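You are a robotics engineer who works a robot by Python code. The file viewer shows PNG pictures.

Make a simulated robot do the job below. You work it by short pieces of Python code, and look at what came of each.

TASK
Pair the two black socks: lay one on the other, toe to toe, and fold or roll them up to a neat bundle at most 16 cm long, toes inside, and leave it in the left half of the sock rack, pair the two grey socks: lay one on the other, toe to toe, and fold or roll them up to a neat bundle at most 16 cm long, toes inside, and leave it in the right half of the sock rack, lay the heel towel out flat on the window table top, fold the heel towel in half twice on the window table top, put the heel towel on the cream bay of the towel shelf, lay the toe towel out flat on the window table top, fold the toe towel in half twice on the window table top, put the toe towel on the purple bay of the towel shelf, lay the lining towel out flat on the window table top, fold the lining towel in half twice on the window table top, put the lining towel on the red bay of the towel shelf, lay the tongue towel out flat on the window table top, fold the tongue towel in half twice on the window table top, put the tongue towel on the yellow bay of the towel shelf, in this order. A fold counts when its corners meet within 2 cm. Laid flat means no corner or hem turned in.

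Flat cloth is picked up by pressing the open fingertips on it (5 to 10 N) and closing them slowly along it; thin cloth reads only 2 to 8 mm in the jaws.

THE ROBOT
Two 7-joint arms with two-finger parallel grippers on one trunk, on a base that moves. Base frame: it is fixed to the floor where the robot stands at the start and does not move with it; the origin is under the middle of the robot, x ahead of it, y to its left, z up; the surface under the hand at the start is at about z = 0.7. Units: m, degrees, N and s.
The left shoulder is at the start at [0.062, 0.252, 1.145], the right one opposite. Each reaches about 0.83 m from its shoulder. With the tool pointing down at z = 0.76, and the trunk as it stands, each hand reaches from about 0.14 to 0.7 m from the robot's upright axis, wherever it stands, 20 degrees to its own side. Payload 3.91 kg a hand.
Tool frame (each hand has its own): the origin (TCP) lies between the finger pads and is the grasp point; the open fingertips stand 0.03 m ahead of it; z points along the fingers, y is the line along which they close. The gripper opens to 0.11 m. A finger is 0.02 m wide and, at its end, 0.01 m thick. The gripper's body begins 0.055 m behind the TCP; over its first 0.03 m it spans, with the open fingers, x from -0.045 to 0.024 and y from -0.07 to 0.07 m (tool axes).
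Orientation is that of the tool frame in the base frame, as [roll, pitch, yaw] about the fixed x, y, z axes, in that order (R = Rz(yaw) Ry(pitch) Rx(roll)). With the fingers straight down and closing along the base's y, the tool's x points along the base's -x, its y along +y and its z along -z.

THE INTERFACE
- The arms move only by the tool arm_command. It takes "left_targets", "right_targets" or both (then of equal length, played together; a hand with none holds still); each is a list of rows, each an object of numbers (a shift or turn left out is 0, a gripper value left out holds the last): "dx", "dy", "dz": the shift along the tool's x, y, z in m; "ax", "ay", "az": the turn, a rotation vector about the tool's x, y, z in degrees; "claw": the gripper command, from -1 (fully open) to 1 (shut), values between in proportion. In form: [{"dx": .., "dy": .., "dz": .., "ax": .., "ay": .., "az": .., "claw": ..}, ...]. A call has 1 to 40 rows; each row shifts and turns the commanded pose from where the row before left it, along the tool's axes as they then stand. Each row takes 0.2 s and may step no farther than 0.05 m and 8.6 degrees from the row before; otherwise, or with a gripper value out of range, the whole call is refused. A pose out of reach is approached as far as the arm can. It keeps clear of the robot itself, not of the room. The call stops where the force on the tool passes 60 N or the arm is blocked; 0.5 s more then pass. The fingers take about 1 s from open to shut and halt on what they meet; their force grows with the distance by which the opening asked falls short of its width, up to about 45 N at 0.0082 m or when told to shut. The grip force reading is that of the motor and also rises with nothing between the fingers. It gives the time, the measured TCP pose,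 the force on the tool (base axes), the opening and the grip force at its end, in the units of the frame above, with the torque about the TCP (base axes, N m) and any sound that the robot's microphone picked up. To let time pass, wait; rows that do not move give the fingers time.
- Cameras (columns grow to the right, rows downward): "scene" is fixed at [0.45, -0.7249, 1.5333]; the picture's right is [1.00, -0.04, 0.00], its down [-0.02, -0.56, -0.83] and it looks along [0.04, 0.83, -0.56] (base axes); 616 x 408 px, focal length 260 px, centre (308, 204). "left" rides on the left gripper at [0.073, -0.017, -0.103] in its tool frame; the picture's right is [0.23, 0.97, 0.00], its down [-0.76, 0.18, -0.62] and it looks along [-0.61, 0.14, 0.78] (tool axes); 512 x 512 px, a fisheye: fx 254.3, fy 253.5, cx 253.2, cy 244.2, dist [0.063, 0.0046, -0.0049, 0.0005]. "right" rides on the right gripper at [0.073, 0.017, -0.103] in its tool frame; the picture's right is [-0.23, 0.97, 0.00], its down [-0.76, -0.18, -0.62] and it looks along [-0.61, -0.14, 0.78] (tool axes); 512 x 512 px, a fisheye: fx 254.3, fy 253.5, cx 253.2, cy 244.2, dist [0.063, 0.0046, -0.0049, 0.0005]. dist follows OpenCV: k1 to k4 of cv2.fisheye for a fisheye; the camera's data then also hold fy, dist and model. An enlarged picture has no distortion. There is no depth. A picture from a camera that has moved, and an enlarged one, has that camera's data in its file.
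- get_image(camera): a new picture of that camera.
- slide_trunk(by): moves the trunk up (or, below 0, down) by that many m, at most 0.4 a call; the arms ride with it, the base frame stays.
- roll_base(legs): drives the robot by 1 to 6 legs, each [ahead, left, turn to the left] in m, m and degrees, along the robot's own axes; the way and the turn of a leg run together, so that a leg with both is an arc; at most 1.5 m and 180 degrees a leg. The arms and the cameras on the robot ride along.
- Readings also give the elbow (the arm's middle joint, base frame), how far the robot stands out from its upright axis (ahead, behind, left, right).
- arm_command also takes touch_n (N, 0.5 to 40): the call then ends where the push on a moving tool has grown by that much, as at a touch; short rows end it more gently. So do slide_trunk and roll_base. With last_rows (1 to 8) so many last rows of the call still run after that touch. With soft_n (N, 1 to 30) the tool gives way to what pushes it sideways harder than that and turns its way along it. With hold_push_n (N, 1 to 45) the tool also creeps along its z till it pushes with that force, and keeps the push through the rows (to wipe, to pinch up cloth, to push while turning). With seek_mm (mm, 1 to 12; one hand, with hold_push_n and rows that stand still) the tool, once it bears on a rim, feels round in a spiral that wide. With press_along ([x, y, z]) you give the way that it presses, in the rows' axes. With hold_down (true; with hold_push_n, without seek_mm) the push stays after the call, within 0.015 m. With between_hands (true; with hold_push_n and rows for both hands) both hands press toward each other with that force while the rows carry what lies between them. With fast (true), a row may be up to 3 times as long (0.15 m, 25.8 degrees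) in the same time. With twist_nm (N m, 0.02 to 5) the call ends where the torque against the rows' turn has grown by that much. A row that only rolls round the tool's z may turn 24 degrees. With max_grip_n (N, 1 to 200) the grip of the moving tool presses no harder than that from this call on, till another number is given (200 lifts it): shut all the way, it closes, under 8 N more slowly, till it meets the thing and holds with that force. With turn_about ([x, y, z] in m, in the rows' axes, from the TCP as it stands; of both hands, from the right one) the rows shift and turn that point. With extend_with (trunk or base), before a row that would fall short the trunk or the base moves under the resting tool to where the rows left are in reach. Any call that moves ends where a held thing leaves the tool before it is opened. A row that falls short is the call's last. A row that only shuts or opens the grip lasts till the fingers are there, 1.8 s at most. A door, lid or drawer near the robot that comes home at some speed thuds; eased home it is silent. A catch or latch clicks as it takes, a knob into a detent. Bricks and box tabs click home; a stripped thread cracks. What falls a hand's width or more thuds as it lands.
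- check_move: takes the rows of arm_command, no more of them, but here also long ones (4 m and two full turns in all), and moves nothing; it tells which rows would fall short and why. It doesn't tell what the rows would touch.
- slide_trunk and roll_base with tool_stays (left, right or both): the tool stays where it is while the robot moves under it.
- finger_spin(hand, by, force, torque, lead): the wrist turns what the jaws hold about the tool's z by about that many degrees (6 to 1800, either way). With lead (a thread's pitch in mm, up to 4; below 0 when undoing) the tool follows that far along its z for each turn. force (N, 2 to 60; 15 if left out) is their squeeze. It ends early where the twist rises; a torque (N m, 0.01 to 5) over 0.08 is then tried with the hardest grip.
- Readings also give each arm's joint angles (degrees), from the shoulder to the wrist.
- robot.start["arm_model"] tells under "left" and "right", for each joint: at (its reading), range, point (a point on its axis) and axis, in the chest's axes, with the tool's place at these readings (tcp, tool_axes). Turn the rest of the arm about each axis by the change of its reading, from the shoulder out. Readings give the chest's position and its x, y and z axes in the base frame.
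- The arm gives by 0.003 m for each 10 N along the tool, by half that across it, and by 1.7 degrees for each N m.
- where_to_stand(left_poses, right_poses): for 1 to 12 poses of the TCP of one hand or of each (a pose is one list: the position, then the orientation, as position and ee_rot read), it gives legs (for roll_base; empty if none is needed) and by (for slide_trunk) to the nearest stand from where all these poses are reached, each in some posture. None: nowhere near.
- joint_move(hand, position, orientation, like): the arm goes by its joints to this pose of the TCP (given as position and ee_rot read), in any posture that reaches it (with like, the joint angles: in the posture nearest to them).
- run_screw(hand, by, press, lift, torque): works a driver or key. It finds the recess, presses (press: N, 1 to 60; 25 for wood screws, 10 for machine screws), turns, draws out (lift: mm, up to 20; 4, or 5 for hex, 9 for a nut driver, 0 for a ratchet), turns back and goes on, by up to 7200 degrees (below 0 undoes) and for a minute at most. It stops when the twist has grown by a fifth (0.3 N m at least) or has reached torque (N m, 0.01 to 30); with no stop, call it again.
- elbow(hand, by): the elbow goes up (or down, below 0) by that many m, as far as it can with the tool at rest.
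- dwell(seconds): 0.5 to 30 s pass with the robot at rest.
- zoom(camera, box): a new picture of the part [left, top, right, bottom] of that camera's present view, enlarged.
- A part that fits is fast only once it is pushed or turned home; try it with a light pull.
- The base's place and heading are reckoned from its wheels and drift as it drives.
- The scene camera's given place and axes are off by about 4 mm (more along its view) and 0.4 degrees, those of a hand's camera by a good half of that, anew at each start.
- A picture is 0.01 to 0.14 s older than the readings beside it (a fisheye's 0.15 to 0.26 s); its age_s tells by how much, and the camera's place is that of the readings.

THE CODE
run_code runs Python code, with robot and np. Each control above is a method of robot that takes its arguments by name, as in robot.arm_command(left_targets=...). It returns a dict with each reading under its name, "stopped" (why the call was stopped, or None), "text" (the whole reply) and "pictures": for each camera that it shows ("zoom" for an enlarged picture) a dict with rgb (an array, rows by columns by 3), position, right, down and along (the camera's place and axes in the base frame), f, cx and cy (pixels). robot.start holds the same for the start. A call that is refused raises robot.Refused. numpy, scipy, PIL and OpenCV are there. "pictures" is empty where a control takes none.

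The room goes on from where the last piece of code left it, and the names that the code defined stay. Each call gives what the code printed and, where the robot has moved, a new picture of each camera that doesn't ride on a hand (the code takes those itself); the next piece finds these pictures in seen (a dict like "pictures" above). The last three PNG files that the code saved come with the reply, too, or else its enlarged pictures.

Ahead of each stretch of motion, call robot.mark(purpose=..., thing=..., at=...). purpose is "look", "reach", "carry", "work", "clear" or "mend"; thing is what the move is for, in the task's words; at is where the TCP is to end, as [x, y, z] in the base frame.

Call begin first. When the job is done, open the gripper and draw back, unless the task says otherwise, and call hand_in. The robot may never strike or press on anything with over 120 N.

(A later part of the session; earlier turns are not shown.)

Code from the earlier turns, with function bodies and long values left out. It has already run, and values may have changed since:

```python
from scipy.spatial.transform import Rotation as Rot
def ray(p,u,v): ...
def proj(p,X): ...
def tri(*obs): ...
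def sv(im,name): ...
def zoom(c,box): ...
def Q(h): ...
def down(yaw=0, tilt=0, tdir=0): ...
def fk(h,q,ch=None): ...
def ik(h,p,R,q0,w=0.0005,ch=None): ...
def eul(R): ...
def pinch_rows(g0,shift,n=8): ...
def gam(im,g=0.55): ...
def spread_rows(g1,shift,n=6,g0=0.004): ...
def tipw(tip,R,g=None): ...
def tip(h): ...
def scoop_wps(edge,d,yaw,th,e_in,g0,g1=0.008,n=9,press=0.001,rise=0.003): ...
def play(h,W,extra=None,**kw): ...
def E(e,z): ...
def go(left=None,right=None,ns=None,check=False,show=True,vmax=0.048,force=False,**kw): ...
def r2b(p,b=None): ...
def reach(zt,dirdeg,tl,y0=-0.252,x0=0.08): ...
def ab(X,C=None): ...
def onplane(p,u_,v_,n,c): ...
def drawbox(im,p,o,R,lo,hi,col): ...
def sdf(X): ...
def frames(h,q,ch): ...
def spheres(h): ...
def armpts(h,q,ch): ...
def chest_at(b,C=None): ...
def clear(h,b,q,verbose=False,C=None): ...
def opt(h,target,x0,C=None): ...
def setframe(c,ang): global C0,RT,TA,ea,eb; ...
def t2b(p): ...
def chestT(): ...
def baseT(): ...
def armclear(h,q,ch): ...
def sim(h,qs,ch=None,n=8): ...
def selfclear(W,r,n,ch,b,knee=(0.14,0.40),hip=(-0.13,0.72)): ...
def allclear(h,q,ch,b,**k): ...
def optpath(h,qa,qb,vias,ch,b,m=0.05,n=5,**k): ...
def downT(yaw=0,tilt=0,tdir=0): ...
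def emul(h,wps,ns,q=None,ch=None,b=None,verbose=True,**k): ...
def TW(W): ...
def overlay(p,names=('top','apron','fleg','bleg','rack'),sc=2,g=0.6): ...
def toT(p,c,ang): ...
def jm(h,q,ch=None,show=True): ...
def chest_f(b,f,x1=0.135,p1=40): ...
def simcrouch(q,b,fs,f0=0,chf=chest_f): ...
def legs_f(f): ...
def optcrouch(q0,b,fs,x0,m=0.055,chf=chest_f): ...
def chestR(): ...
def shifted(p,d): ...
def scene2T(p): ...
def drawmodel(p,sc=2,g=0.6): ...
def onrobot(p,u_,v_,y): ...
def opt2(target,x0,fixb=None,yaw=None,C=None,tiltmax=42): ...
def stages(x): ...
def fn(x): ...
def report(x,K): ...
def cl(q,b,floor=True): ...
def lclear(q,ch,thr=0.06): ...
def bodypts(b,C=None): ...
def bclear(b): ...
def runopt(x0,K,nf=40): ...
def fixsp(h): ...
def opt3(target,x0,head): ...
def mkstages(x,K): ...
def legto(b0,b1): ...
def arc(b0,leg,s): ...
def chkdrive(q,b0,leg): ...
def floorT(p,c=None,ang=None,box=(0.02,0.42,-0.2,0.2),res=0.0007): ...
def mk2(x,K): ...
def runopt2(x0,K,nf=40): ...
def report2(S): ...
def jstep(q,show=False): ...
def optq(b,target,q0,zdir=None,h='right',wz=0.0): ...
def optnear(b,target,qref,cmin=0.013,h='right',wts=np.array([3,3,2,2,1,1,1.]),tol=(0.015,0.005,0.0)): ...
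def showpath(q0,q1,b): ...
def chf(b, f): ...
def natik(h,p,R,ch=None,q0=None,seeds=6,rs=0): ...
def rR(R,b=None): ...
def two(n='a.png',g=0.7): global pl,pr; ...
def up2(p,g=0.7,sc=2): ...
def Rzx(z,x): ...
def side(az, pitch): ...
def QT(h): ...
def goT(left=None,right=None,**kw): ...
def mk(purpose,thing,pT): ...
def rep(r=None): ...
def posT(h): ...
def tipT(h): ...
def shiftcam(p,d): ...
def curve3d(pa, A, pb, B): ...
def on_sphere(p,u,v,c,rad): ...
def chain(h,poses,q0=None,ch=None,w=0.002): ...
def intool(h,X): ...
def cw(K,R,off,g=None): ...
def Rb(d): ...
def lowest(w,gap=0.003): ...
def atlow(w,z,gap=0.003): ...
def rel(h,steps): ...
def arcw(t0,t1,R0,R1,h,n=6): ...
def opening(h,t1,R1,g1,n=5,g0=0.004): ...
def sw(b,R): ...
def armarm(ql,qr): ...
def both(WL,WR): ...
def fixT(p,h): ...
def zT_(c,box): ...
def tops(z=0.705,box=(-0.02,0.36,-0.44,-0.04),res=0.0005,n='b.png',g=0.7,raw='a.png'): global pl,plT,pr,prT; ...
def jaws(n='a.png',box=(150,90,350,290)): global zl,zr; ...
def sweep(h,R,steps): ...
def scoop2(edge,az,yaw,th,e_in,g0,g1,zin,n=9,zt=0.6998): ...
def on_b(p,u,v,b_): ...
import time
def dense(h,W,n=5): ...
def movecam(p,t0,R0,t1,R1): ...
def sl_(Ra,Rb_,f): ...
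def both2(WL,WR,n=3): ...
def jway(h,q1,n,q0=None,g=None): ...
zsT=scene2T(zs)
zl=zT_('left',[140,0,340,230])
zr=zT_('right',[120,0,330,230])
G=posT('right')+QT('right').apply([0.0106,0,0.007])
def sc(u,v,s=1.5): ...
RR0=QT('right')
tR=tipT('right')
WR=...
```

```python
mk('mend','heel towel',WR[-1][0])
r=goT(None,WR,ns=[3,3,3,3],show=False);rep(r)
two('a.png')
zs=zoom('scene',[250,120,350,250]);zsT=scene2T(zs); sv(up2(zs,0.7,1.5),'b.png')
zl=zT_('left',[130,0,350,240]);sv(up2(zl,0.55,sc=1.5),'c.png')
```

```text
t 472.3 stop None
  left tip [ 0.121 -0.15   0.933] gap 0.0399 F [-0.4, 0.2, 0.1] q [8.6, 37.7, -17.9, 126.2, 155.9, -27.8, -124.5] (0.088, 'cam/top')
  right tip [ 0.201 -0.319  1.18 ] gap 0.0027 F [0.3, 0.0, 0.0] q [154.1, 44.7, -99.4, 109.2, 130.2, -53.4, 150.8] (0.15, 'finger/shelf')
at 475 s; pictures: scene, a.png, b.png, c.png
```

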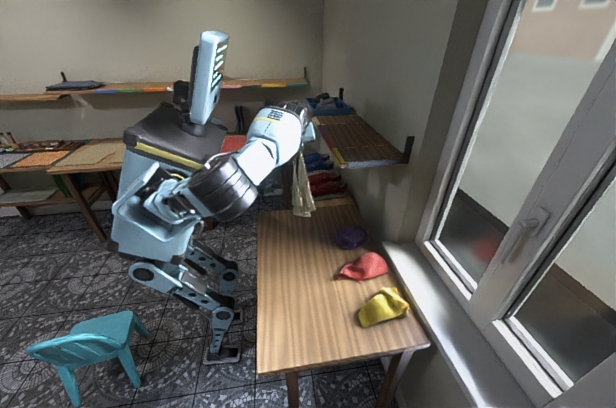

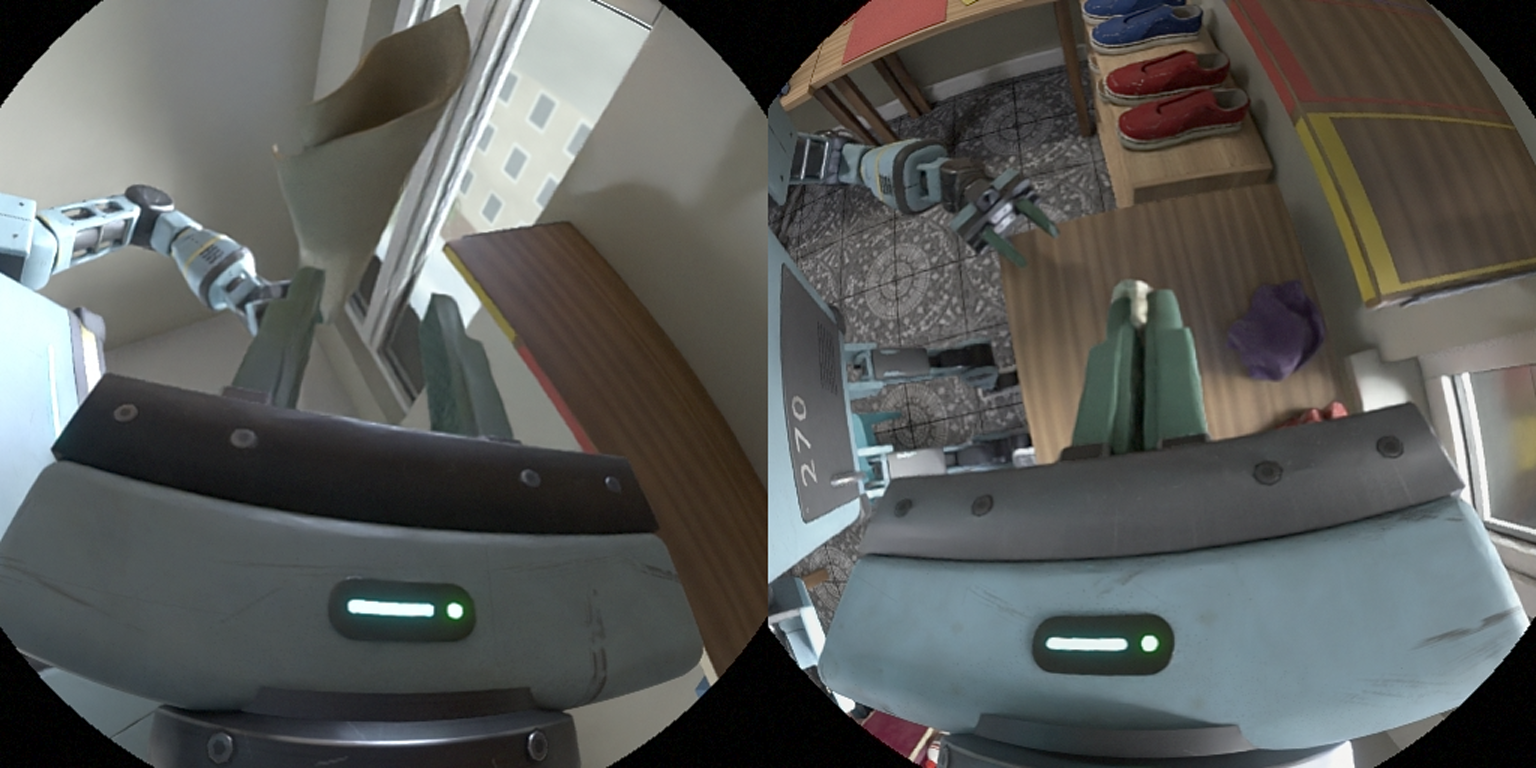

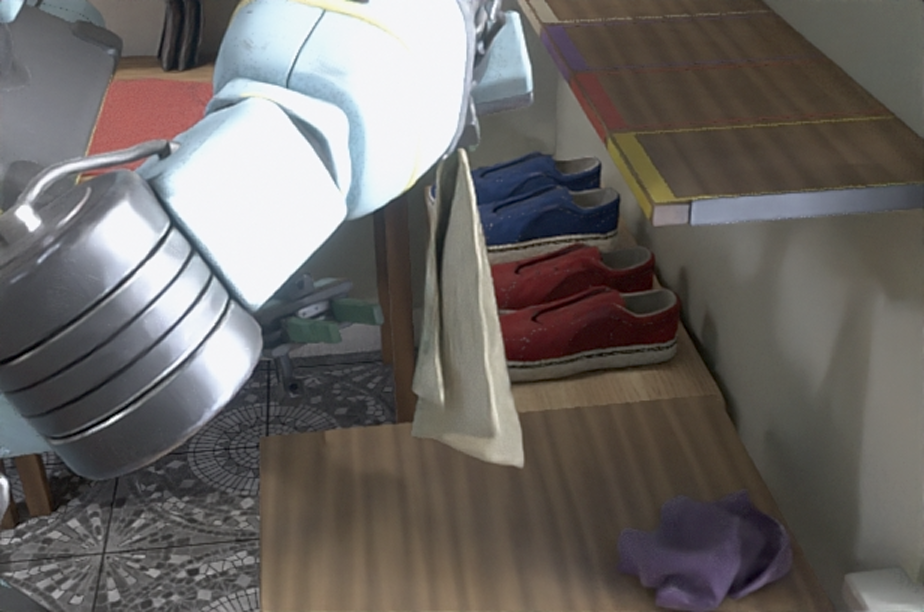

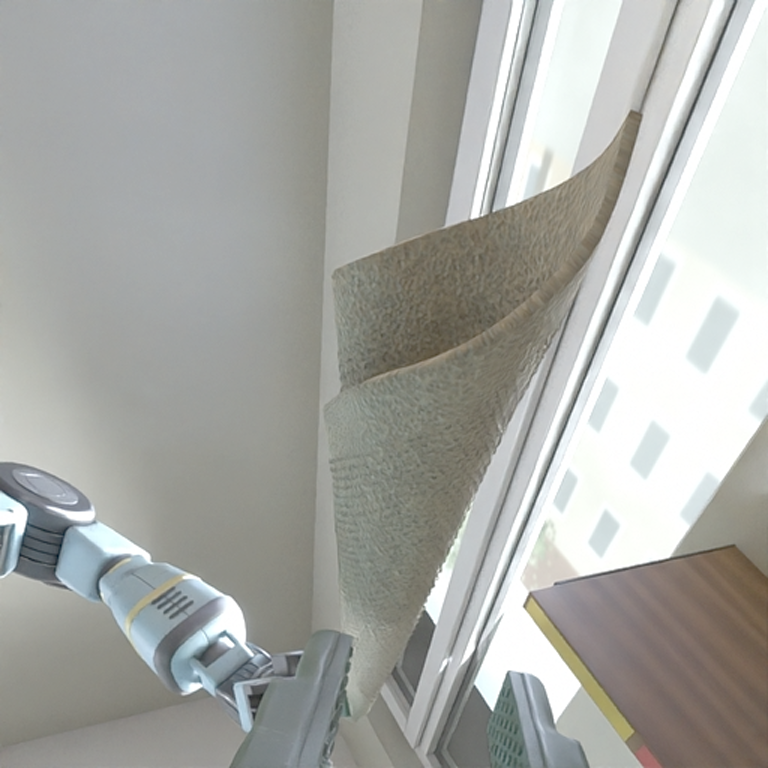

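```python
zs=zoom('scene',[280,180,325,225]);zsT=scene2T(zs); sv(up2(zs,0.7,1.5),'a.png')
zl=zT_('left',[130,0,350,240]);sv(up2(zl,0.55,sc=1.5),'b.png')
zs3=zoom('scene',[280,140,325,185]); sv(up2(zs3,0.7,1.5),'c.png')
```

```text
at 479 s; pictures: a.png, b.png, c.png
```

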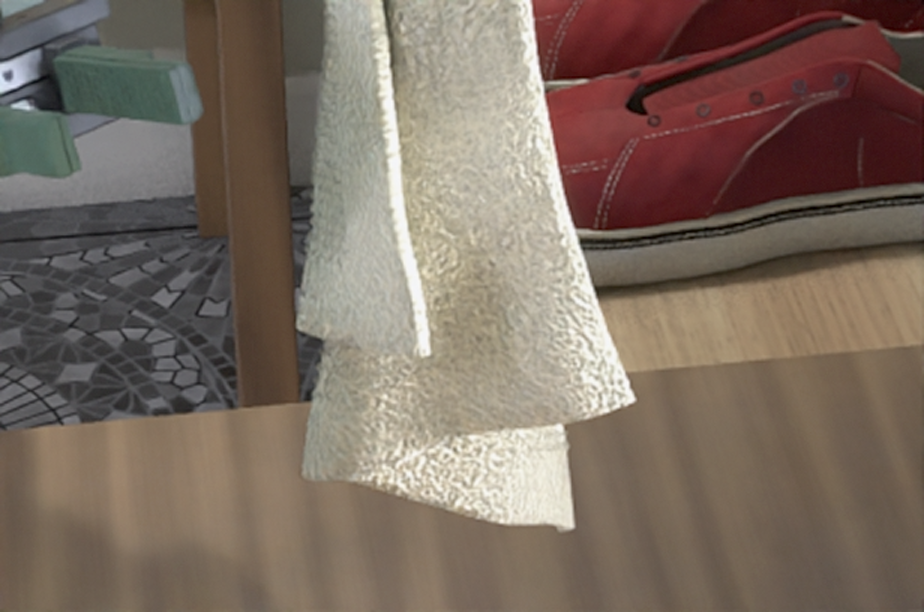

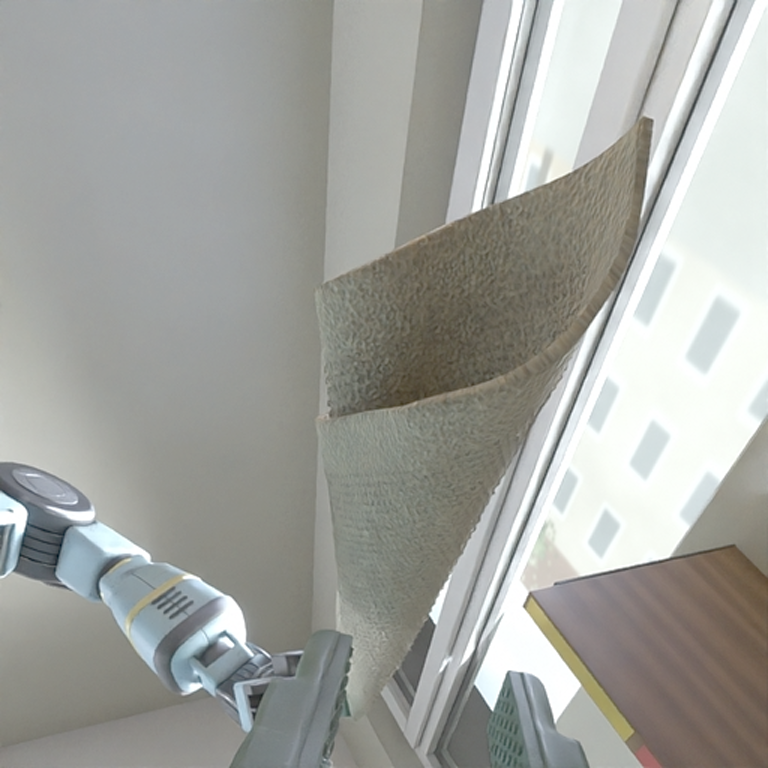

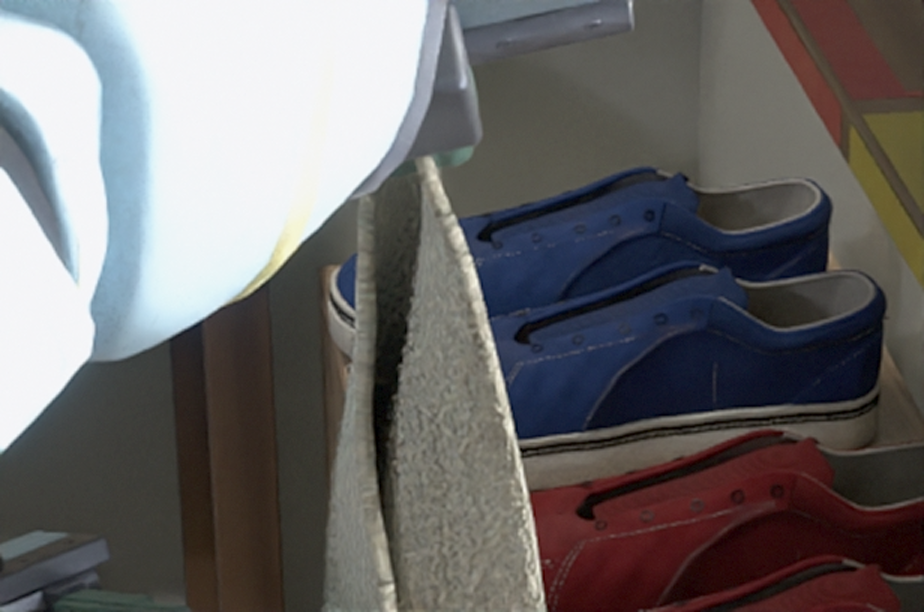

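```python
for tR_,az_,pit in(((0.24,-0.42,1.17),-30,-45),((0.26,-0.46,1.17),-30,-45),((0.26,-0.46,1.16),-40,-45),((0.25,-0.42,1.17),-15,-45)):
    Rn=side(az_,pit)*Rot.from_euler('z',170,degrees=True)
    W=[tipw(tipT('right')+(np.array(tR_)-tipT('right'))*f,side(75+(az_-75)*f,-45)*Rot.from_euler('z',165+5*f,degrees=True)) for f in(0.33,0.66,1)]
    both2(None,W,1);goT(None,W,ns=[3,3,3],check=True)
```

```text
0 5.167 (0.369, 'finger', 'finger') [   9   38  -18  126  156  -28 -124] (0.088, 'cam/top') [ 170   45 -118  113  127  -45  172] (0.145, 'finger/shelf')
0 15.278 (0.4, 'finger', 'finger') [   9   38  -18  126  156  -28 -124] (0.088, 'cam/top') [ 170   43 -126  103  136  -45  172] (0.125, 'finger/shelf')
0 24.263 (0.449, 'finger', 'finger') [   9   38  -18  126  156  -28 -124] (0.088, 'cam/top') [ 170   16 -147   71  159  -64  172] (0.104, 'finger/shelf')
[5, 5, 5] right hand would fall short: row 3, 4, 5, 6, 7, 8, 9, 10, 11, 12, 13, 14, 15 (row 3: joint 1, 7 at its end (1 is at the shoulder); short by 0.002 m and 3.0 degrees; another posture of the arm reaches the last pose; with extend_with the robot looks for a place from which the rows are in reach)
0 4.692 (0.378, 'finger', 'finger') [   9   38  -18  126  156  -28 -124] (0.088, 'cam/top') [ 170   47 -118  113  126  -46  172] (0.147, 'finger/shelf')
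0 14.35 (0.424, 'finger', 'finger') [   9   38  -18  126  156  -28 -124] (0.088, 'cam/top') [ 170   46 -126  102  133  -48  172] (0.143, 'finger/shelf')
0 22.784 (0.454, 'finger', 'cowl') [   9   38  -18  126  156  -28 -124] (0.088, 'cam/top') [ 170   20 -147   68  154  -67  172] (0.147, 'finger/shelf')
[5, 5, 5] right hand would fall short: row 4, 5, 6, 7, 8, 9, 10, 11, 12, 13, 14, 15 (row 4: joint 1, 7 at its end (1 is at the shoulder); short by 0.007 m and 7.0 degrees; another posture of the arm reaches the last pose; with extend_with the robot looks for a place from which the rows are in reach)
0 5.755 (0.377, 'finger', 'finger') [   9   38  -18  126  156  -28 -124] (0.088, 'cam/top') [ 170   46 -119  112  127  -45  172] (0.143, 'finger/shelf')
0 16.329 (0.42, 'finger', 'finger') [   9   38  -18  126  156  -28 -124] (0.088, 'cam/top') [ 170   43 -130  100  137  -46  172] (0.129, 'finger/shelf')
0 25.459 (0.454, 'finger', 'cowl') [   9   38  -18  126  156  -28 -124] (0.088, 'cam/top') [ 170   21 -147   70  154  -64  172] (0.146, 'finger/shelf')
[5, 5, 5] right hand would fall short: row 3, 4, 5, 6, 7, 8, 9, 10, 11, 12, 13, 14, 15 (row 3: joint 1, 7 at its end (1 is at the shoulder); short by 0.003 m and 5.0 degrees; another posture of the arm reaches the last pose; with extend_with the robot looks for a place from which the rows are in reach)
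0 3.472 (0.368, 'finger', 'finger') [   9   38  -18  126  156  -28 -124] (0.088, 'cam/top') [ 170   45 -118  114  126  -44  172] (0.145, 'finger/shelf')
0 11.973 (0.401, 'finger', 'finger') [   9   38  -18  126  156  -28 -124] (0.088, 'cam/top') [ 170   44 -124  105  132  -46  172] (0.133, 'finger/shelf')
0 20.088 (0.431, 'finger', 'finger') [   9   38  -18  126  156  -28 -124] (0.088, 'cam/top') [ 170   31 -140   89  151  -46  172] (0.099, 'finger/shelf')
[4, 4, 4] right hand would fall short: row 3, 4, 5, 6, 7, 8, 9, 10, 11, 12 (row 3: joint 1, 7 at its end (1 is at the shoulder); short by 0.003 m and 4.0 degrees; another posture of the arm reaches the last pose; with extend_with the robot looks for a place from which the rows are in reach)
at 480 s; pictures: scene
```

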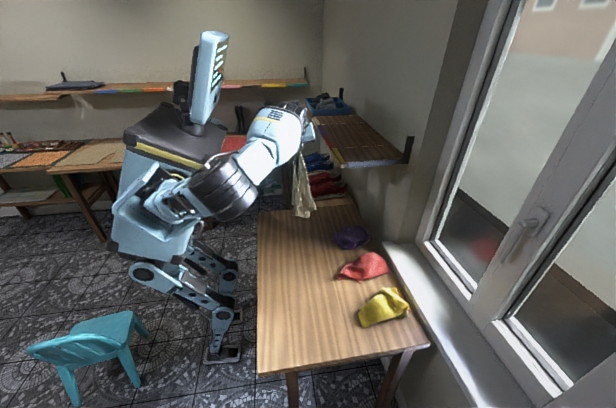

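```python
for tR_,az_,pit,ro in(((0.25,-0.42,1.17),-20,-35,110),((0.26,-0.46,1.17),-30,-35,105),((0.26,-0.46,1.17),-35,-25,100),((0.26,-0.46,1.17),-25,-25,110)):
    Rn=side(az_,pit)*Rot.from_euler('z',ro,degrees=True);d=Rn.apply([-0.707,0,0.707]);print('diag',np.degrees([np.arctan2(d[1],d[0]),np.arcsin(d[2])]).round(),'x',Rn.apply([1,0,0]).round(2))
    W=[tipw(tipT('right')+(np.array(tR_)-tipT('right'))*f,sl_(QT('right'),Rn,f)) for f in(0.33,0.66,1)]
    both2(None,W,1);goT(None,W,ns=[3,3,3],check=True)
```

```text
diag [-76. -37.] x [0.51 0.82 0.28]
0 0.647 (0.359, 'finger', 'finger') [   9   38  -18  126  156  -28 -124] (0.088, 'cam/top') [ 170   42 -113  116  113  -52  172] (0.154, 'finger/shelf')
0 6.03 (0.391, 'finger', 'finger') [   9   38  -18  126  156  -28 -124] (0.088, 'cam/top') [ 170   40 -112  112  105  -64  172] (0.154, 'finger/shelf')
0 11.127 (0.411, 'finger', 'body') [   9   38  -18  126  156  -28 -124] (0.088, 'cam/top') [ 170   35 -113  108   96  -76  172] (0.161, 'finger/shelf')
[3, 3, 3] right hand would fall short: row 4, 5, 6, 7, 8, 9 (row 4: joint 1, 7 at its end (1 is at the shoulder); short by 0.007 m and 8.0 degrees; another posture of the arm reaches the last pose; with extend_with the robot looks for a place from which the rows are in reach)
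diag [-85. -34.] x [0.61 0.76 0.21]
0 0.743 (0.367, 'finger', 'finger') [   9   38  -18  126  156  -28 -124] (0.088, 'cam/top') [ 170   43 -113  115  113  -55  172] (0.155, 'finger/shelf')
0 6.092 (0.409, 'finger', 'finger') [   9   38  -18  126  156  -28 -124] (0.088, 'cam/top') [ 170   40 -112  111  104  -69  172] (0.163, 'finger/shelf')
0 11.008 (0.43, 'finger', 'body') [   9   38  -18  126  156  -28 -124] (0.088, 'cam/top') [ 170   34 -115  105   93  -83  172] (0.177, 'finger/shelf')
[4, 4, 4] right hand would fall short: row 5, 6, 7, 8, 9, 10, 11, 12 (row 5: joint 1, 7 at its end (1 is at the shoulder); short by 0.008 m and 6.0 degrees; another posture of the arm reaches the last pose; with extend_with the robot looks for a place from which the rows are in reach)
diag [-85. -24.] x [0.62 0.76 0.16]
0 1.398 (0.368, 'finger', 'finger') [   9   38  -18  126  156  -28 -124] (0.088, 'cam/top') [ 170   42 -112  116  110  -56  172] (0.156, 'finger/shelf')
0 7.259 (0.406, 'finger', 'body') [   9   38  -18  126  156  -28 -124] (0.088, 'cam/top') [ 170   39 -111  112   98  -72  172] (0.166, 'finger/shelf')
0 7.391 (0.367, 'finger', 'body') [   9   38  -18  126  156  -28 -124] (0.088, 'cam/top') [ 110   36  -59  126   25 -115  172] (0.146, 'finger/shelf')
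[4, 4, 4] right hand would fall short: row 4, 5, 6, 7, 8, 9, 10, 11, 12 (row 4: joint 1, 7 at its end (1 is at the shoulder); short by 0.006 m and 6.0 degrees; another posture of the arm reaches the last pose; with extend_with the robot looks for a place from which the rows are in reach)
diag [-76. -31.] x [0.53 0.79 0.31]
0 1.314 (0.368, 'finger', 'finger') [   9   38  -18  126  156  -28 -124] (0.088, 'cam/top') [ 170   44 -113  117  110  -52  172] (0.156, 'finger/shelf')
0 7.239 (0.411, 'finger', 'body') [   9   38  -18  126  156  -28 -124] (0.088, 'cam/top') [ 170   45 -112  116   98  -64  172] (0.17, 'finger/shelf')
0 5.503 (0.36, 'finger', 'body') [   9   38  -18  126  156  -28 -124] (0.088, 'cam/top') [ 100   33  -48  131   18 -115  172] (0.148, 'finger/shelf')
[4, 4, 4] right hand would fall short: row 4, 5, 6, 7, 8, 9, 10, 11, 12 (row 4: joint 1, 7 at its end (1 is at the shoulder); short by 0.006 m and 5.0 degrees; another posture of the arm reaches the last pose; with extend_with the robot looks for a place from which the rows are in reach)
at 480 s; pictures: scene
```

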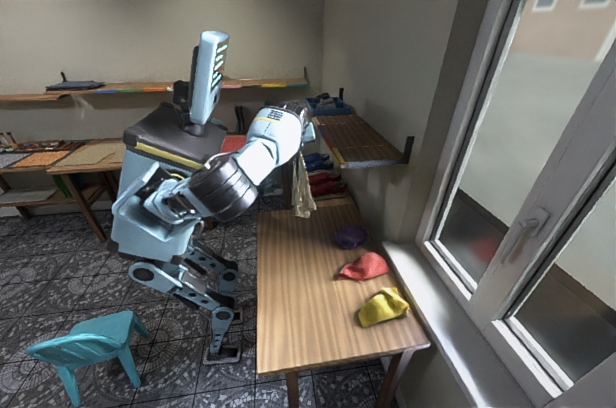

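```python
Rn=side(75,-48)*Rot.from_euler('z',100,degrees=True)
W=[tipw((0.20,-0.32,1.18),Rn)]
mk('mend','heel towel',W[-1][0])
r=goT(None,W,ns=[8],show=False);rep(r)
time.sleep(2)
two('a.png')
zs=zoom('scene',[250,120,350,250]);zsT=scene2T(zs); sv(up2(zs,0.7,1.5),'b.png')
zl=zT_('left',[130,0,350,240]);sv(up2(zl,0.55,sc=1.5),'c.png')
```

```text
t 482.0 stop None
  left tip [ 0.121 -0.15   0.933] gap 0.0399 F [-0.5, 0.2, 0.8] q [8.6, 37.7, -17.9, 126.1, 155.9, -27.9, -124.5] (0.088, 'cam/top')
  right tip [ 0.201 -0.321  1.18 ] gap 0.0027 F [0.0, -0.2, -1.0] q [146.0, 43.9, -88.3, 108.1, 123.2, -61.6, 91.0] (0.166, 'finger/shelf')
at 484 s; pictures: scene, a.png, b.png, c.png
```

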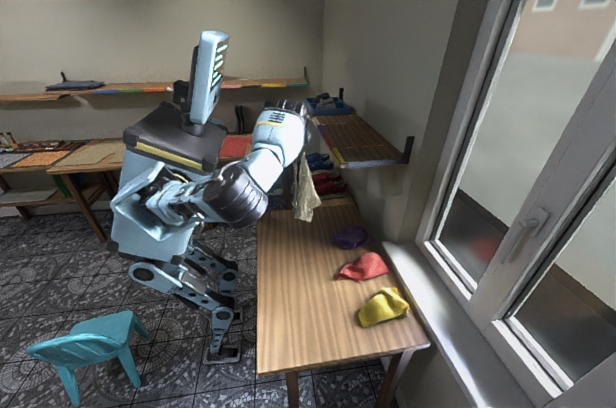

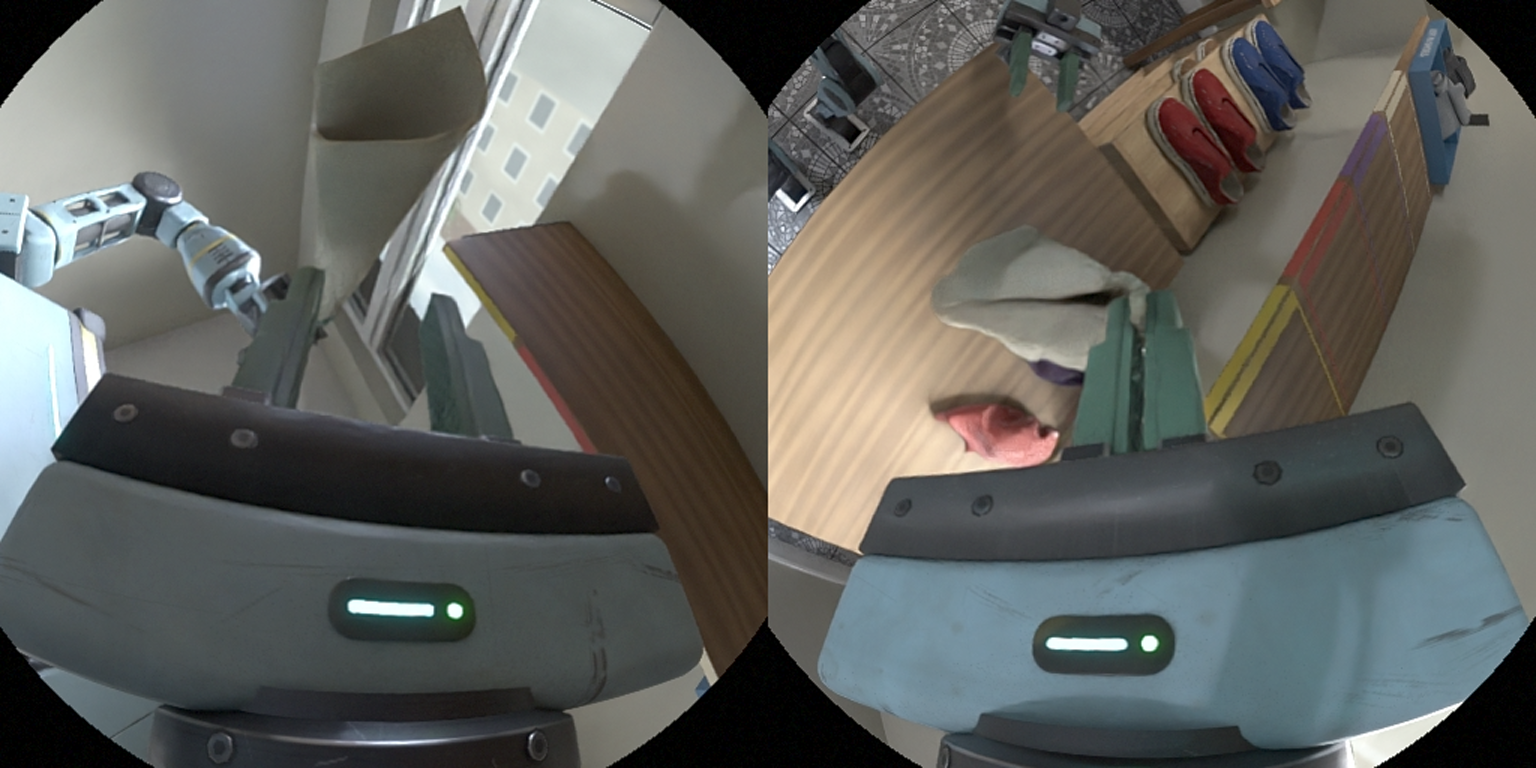

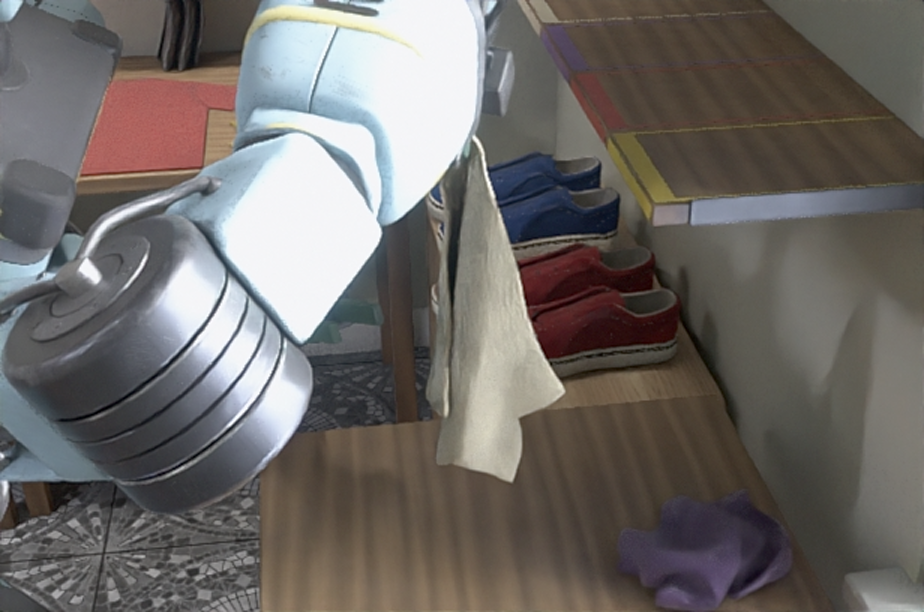

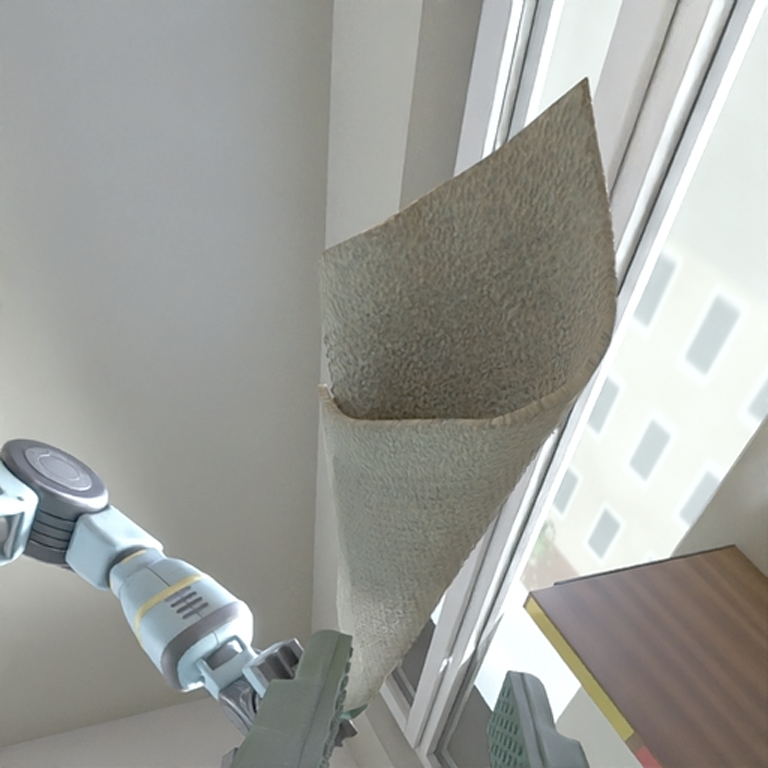

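```python
zr=zT_('right',[100,120,290,280]);sv(up2(zr,0.7,sc=1.5),'a.png')
zs3=zoom('scene',[285,140,325,185]); sv(up2(zs3,0.7,1.5),'b.png')
zs=zoom('scene',[285,180,325,228]);zsT=scene2T(zs); sv(up2(zs,0.7,1.5),'c.png')
```

```text
at 484 s; pictures: a.png, b.png, c.png
```

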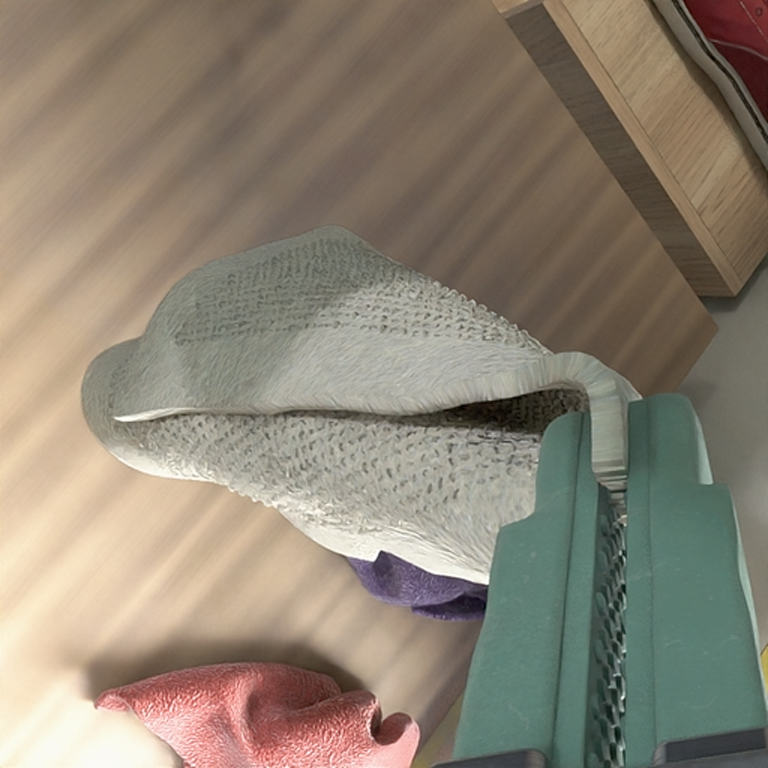

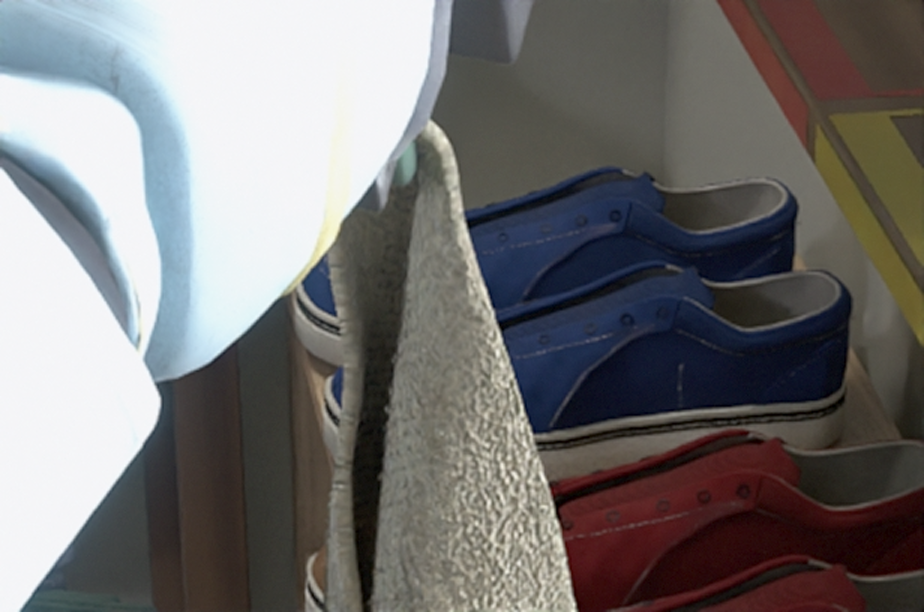

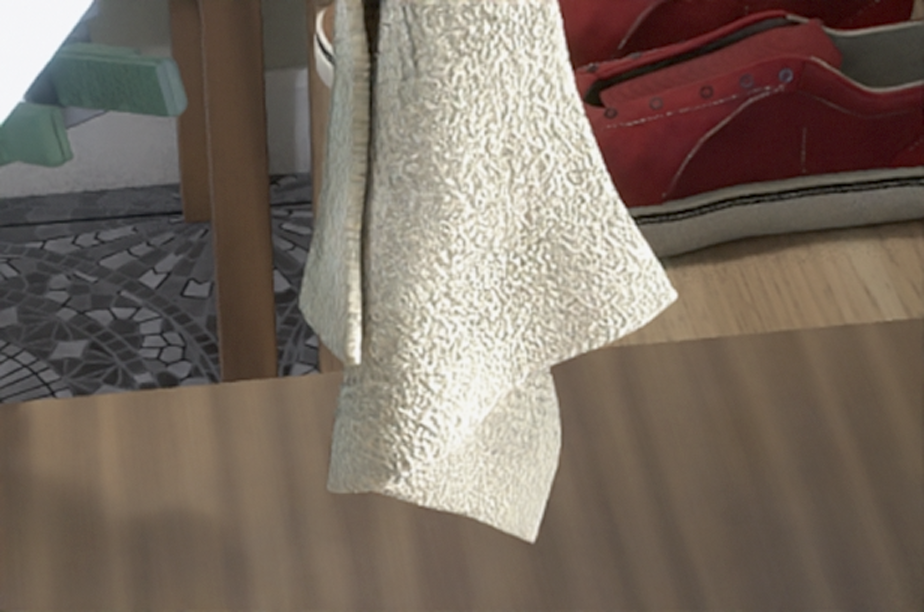

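```python
Rn=down(110,8,75)
print(QT('right').apply([1,0,0]).round(2),Rn.apply([1,0,0]).round(2))
Rm=down(20,12,75)
W=[tipw((0.21,-0.32,1.165),Rm),tipw((0.21,-0.32,1.16),Rn)]
both2(None,W,2);goT(None,W,ns=[4,4],check=True)
```

```text
[-0.92  0.38  0.11] [ 0.34 -0.93 -0.11]
0 0.0 (0.351, 'finger', 'finger') [   9   38  -18  126  156  -28 -124] (0.088, 'cam/top') [147  34 -88  98 124 -78  68] (0.154, 'finger/shelf')
0 0.0 (0.338, 'finger', 'finger') [   9   38  -18  126  156  -28 -124] (0.088, 'cam/top') [149  25 -89  90 121 -91  48] (0.142, 'finger/shelf')
0 0.0 (0.335, 'finger', 'finger') [   9   38  -18  126  156  -28 -124] (0.088, 'cam/top') [144  23 -84  89 117 -96   5] (0.133, 'finger/shelf')
0 0.0 (0.338, 'finger', 'finger') [   9   38  -18  126  156  -28 -124] (0.088, 'cam/top') [ 141   22  -79   88  113 -101  -38] (0.132, 'finger/shelf')
[7, 11] every row is in reach
at 484 s; pictures: scene
```

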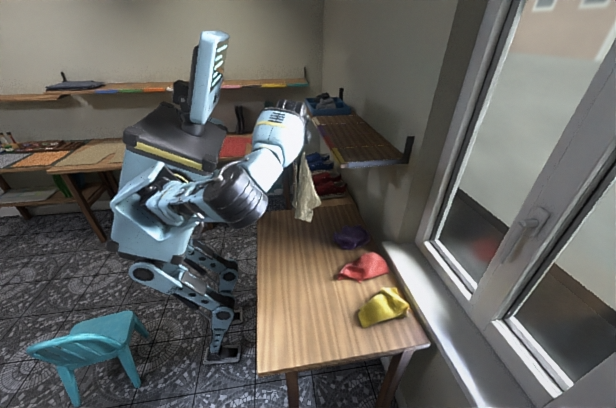

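```python
mk('mend','heel towel',W[-1][0])
r=goT(None,W,ns=[4,4],show=False);rep(r)
time.sleep(2)
two('a.png')
zs=zoom('scene',[250,120,350,250]);zsT=scene2T(zs); sv(up2(zs,0.7,1.5),'b.png')
zl=zT_('left',[130,0,350,240]);sv(up2(zl,0.55,sc=1.5),'c.png')
```

```text
t 488.3 stop None
  left tip [ 0.121 -0.15   0.933] gap 0.0399 F [-0.7, -0.3, 0.0] q [8.6, 37.7, -17.9, 126.1, 155.9, -27.9, -124.5] (0.088, 'cam/top')
  right tip [ 0.208 -0.319  1.16 ] gap 0.0027 F [0.2, 0.3, -0.4] q [140.2, 21.3, -77.9, 88.1, 112.5, -102.5, -38.0] (0.133, 'finger/shelf')
at 489 s; pictures: scene, a.png, b.png, c.png
```

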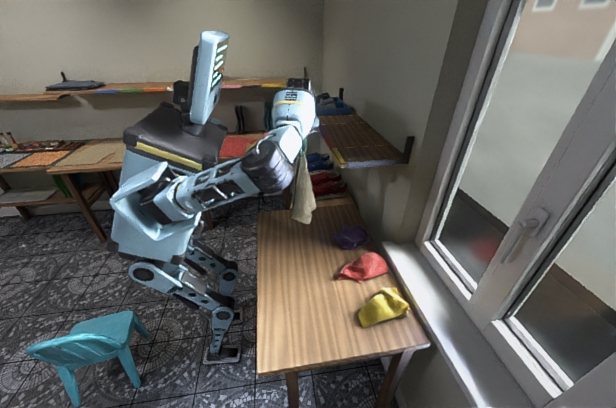

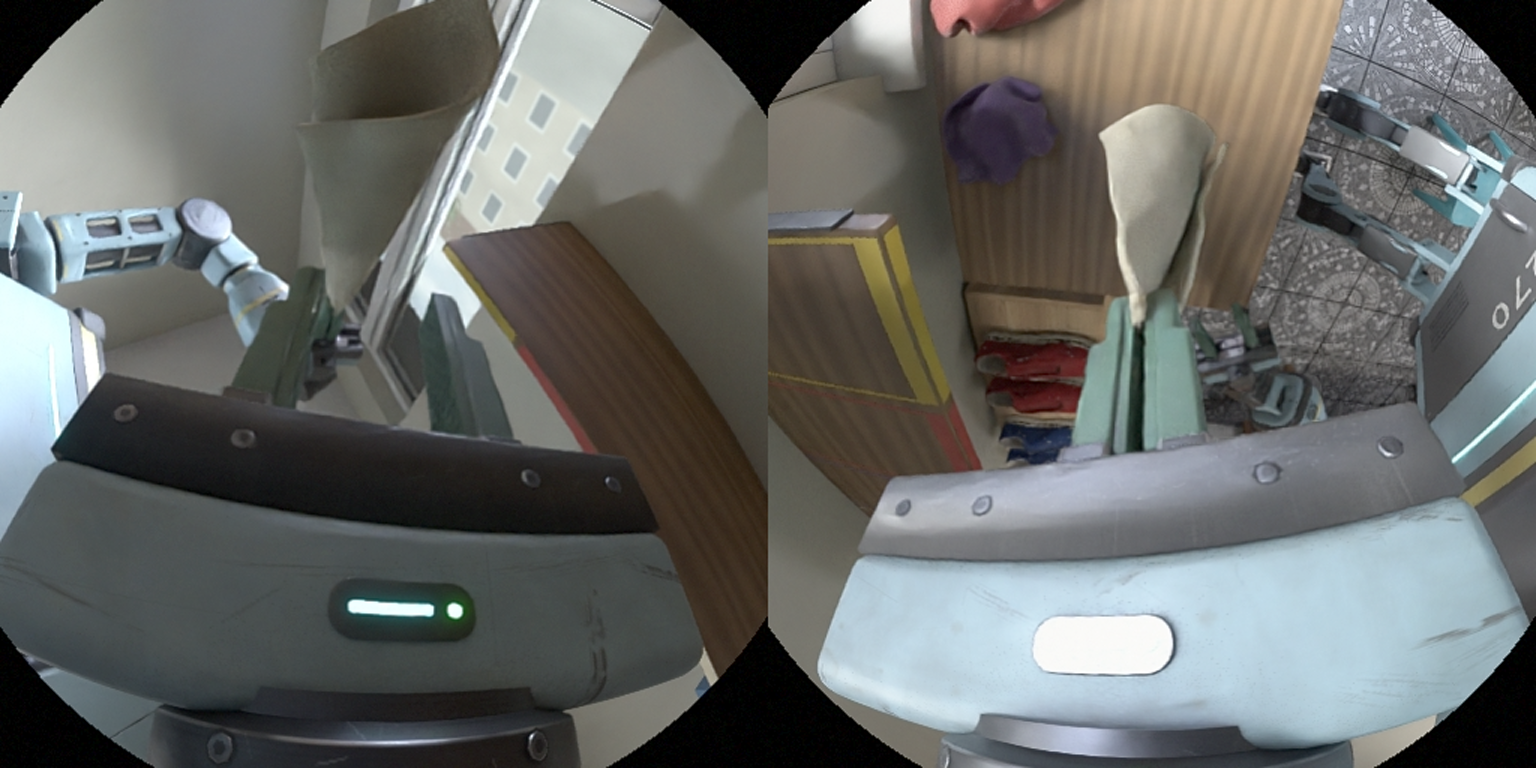

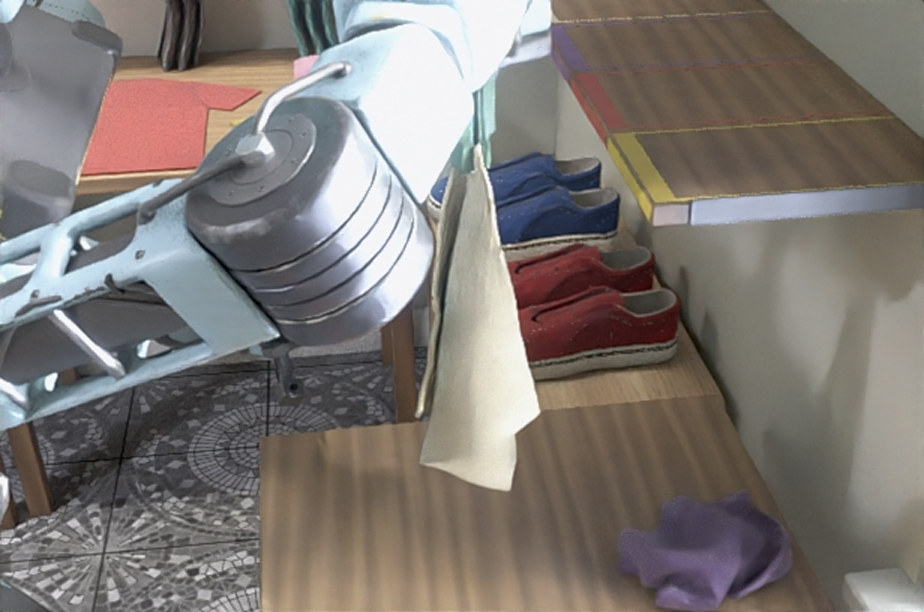

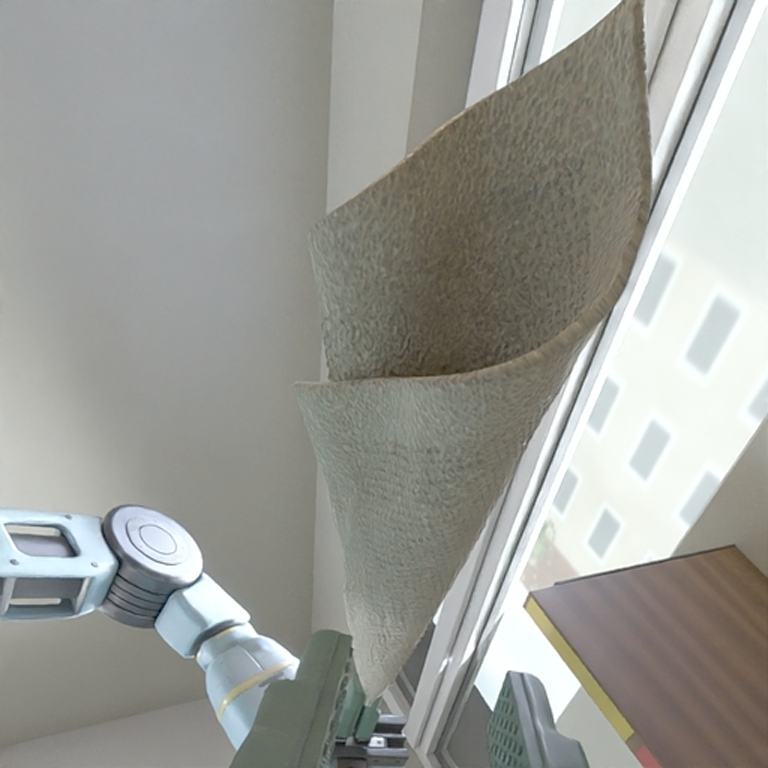

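```python
zl=zT_('left',[130,0,350,240]);zr=zT_('right',[190,40,340,230]);sv(np.hstack([up2(zl,0.55,sc=1.5),up2(zr,sc=1.5)]),'a.png')
zs=zoom('scene',[280,185,325,230]);zsT=scene2T(zs); sv(up2(zs,0.7,1.5),'c.png')
```

```text
at 489 s; pictures: a.png, c.png
```

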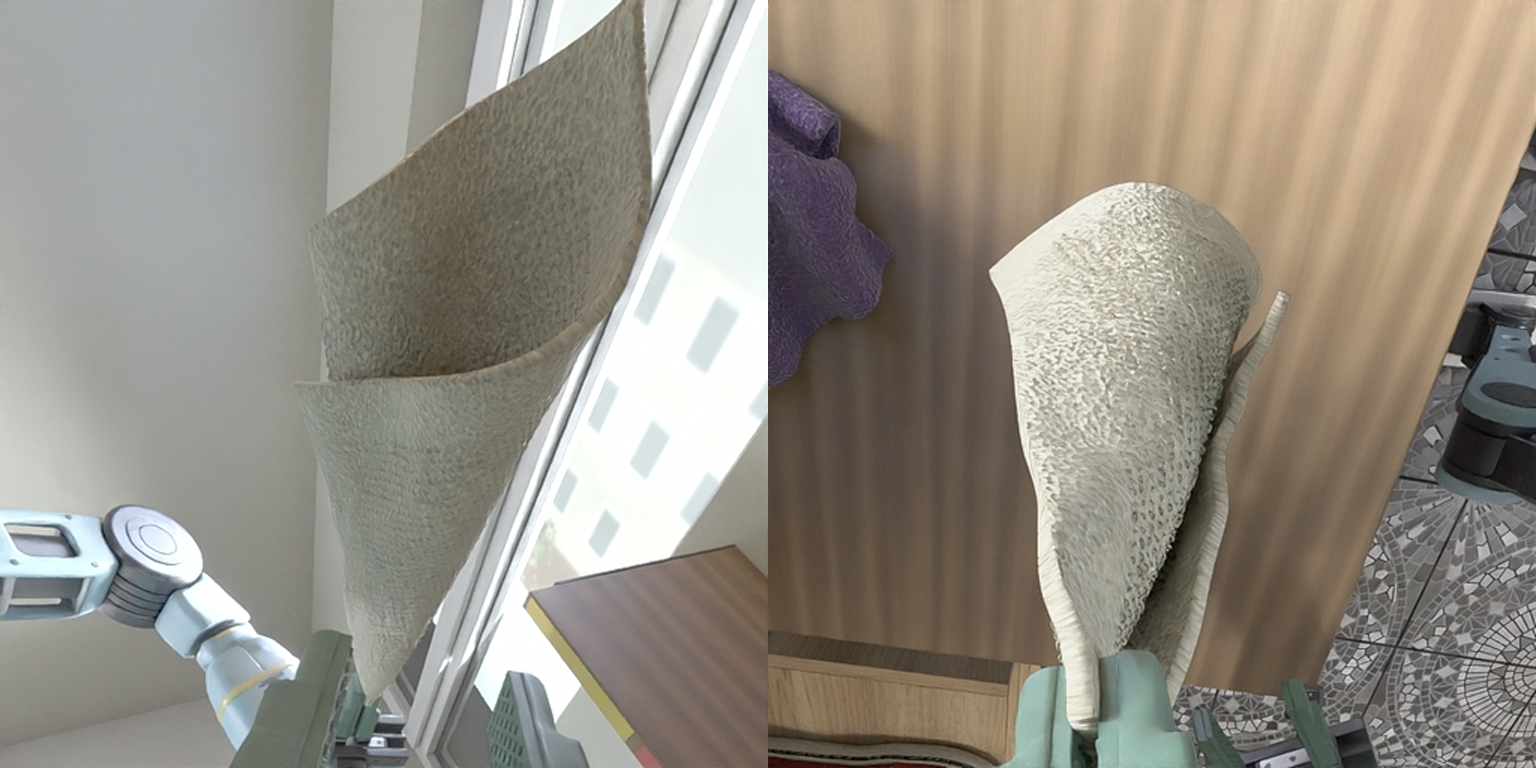

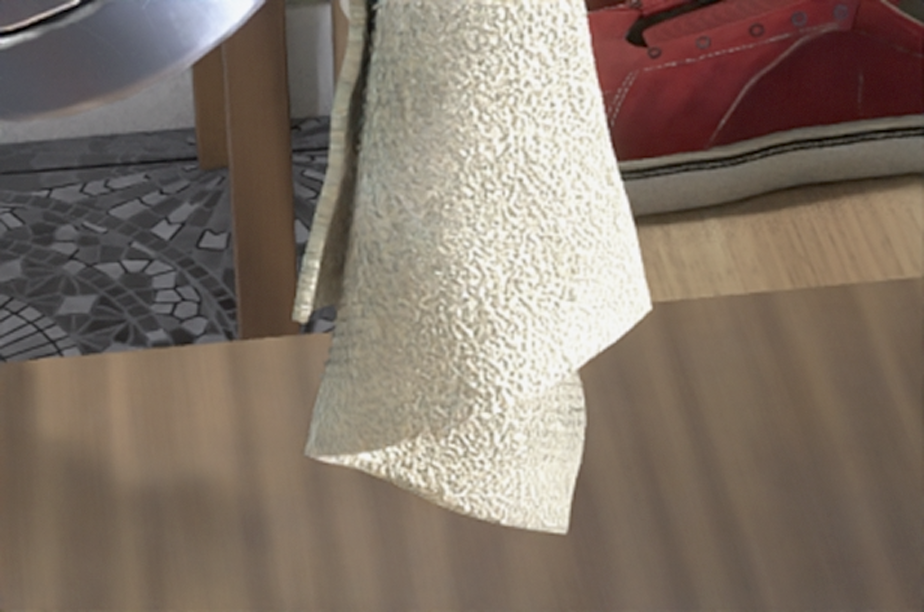

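```python
G=posT('right')+QT('right').apply([0.0106,0,0.007])
KB,e=tri((zl,)+sc(297,383),(zr,)+sc(1284-768,293));print('B',KB,e,np.linalg.norm(KB-G),proj(zsT,KB)*1.5)
for u,v in((350,381),(420,379),(500,368),(560,335),(620,290)):
    o,d=ray(zl,u/1.5,v/1.5);best=None
    for s in np.arange(0.1,0.4,0.001):
        X=o+d*s;e_=abs(np.linalg.norm(X-G)**2-np.linalg.norm(KB-G)**2-np.linalg.norm(X-KB)**2)
        if best is None or e_<best[0]: best=(e_,X)
    print(u,v,best[1].round(3),(proj(zr,best[1])*1.5).round()+[768,0])
```

```text
B [ 0.1567 -0.3449  0.9528] [0.0007, 0.0007] 0.23554755560847598 [308.41067526 303.27983498]
350 381 [ 0.179 -0.334  0.947] [1212.  316.]
420 379 [ 0.207 -0.319  0.939] [1129.  342.]
500 368 [ 0.244 -0.309  0.93 ] [1035.  349.]
560 335 [ 0.285 -0.321  0.921] [935. 293.]
620 290 [ 0.334 -0.342  0.909] [807. 202.]
at 489 s; pictures: none, as the robot has not moved
```

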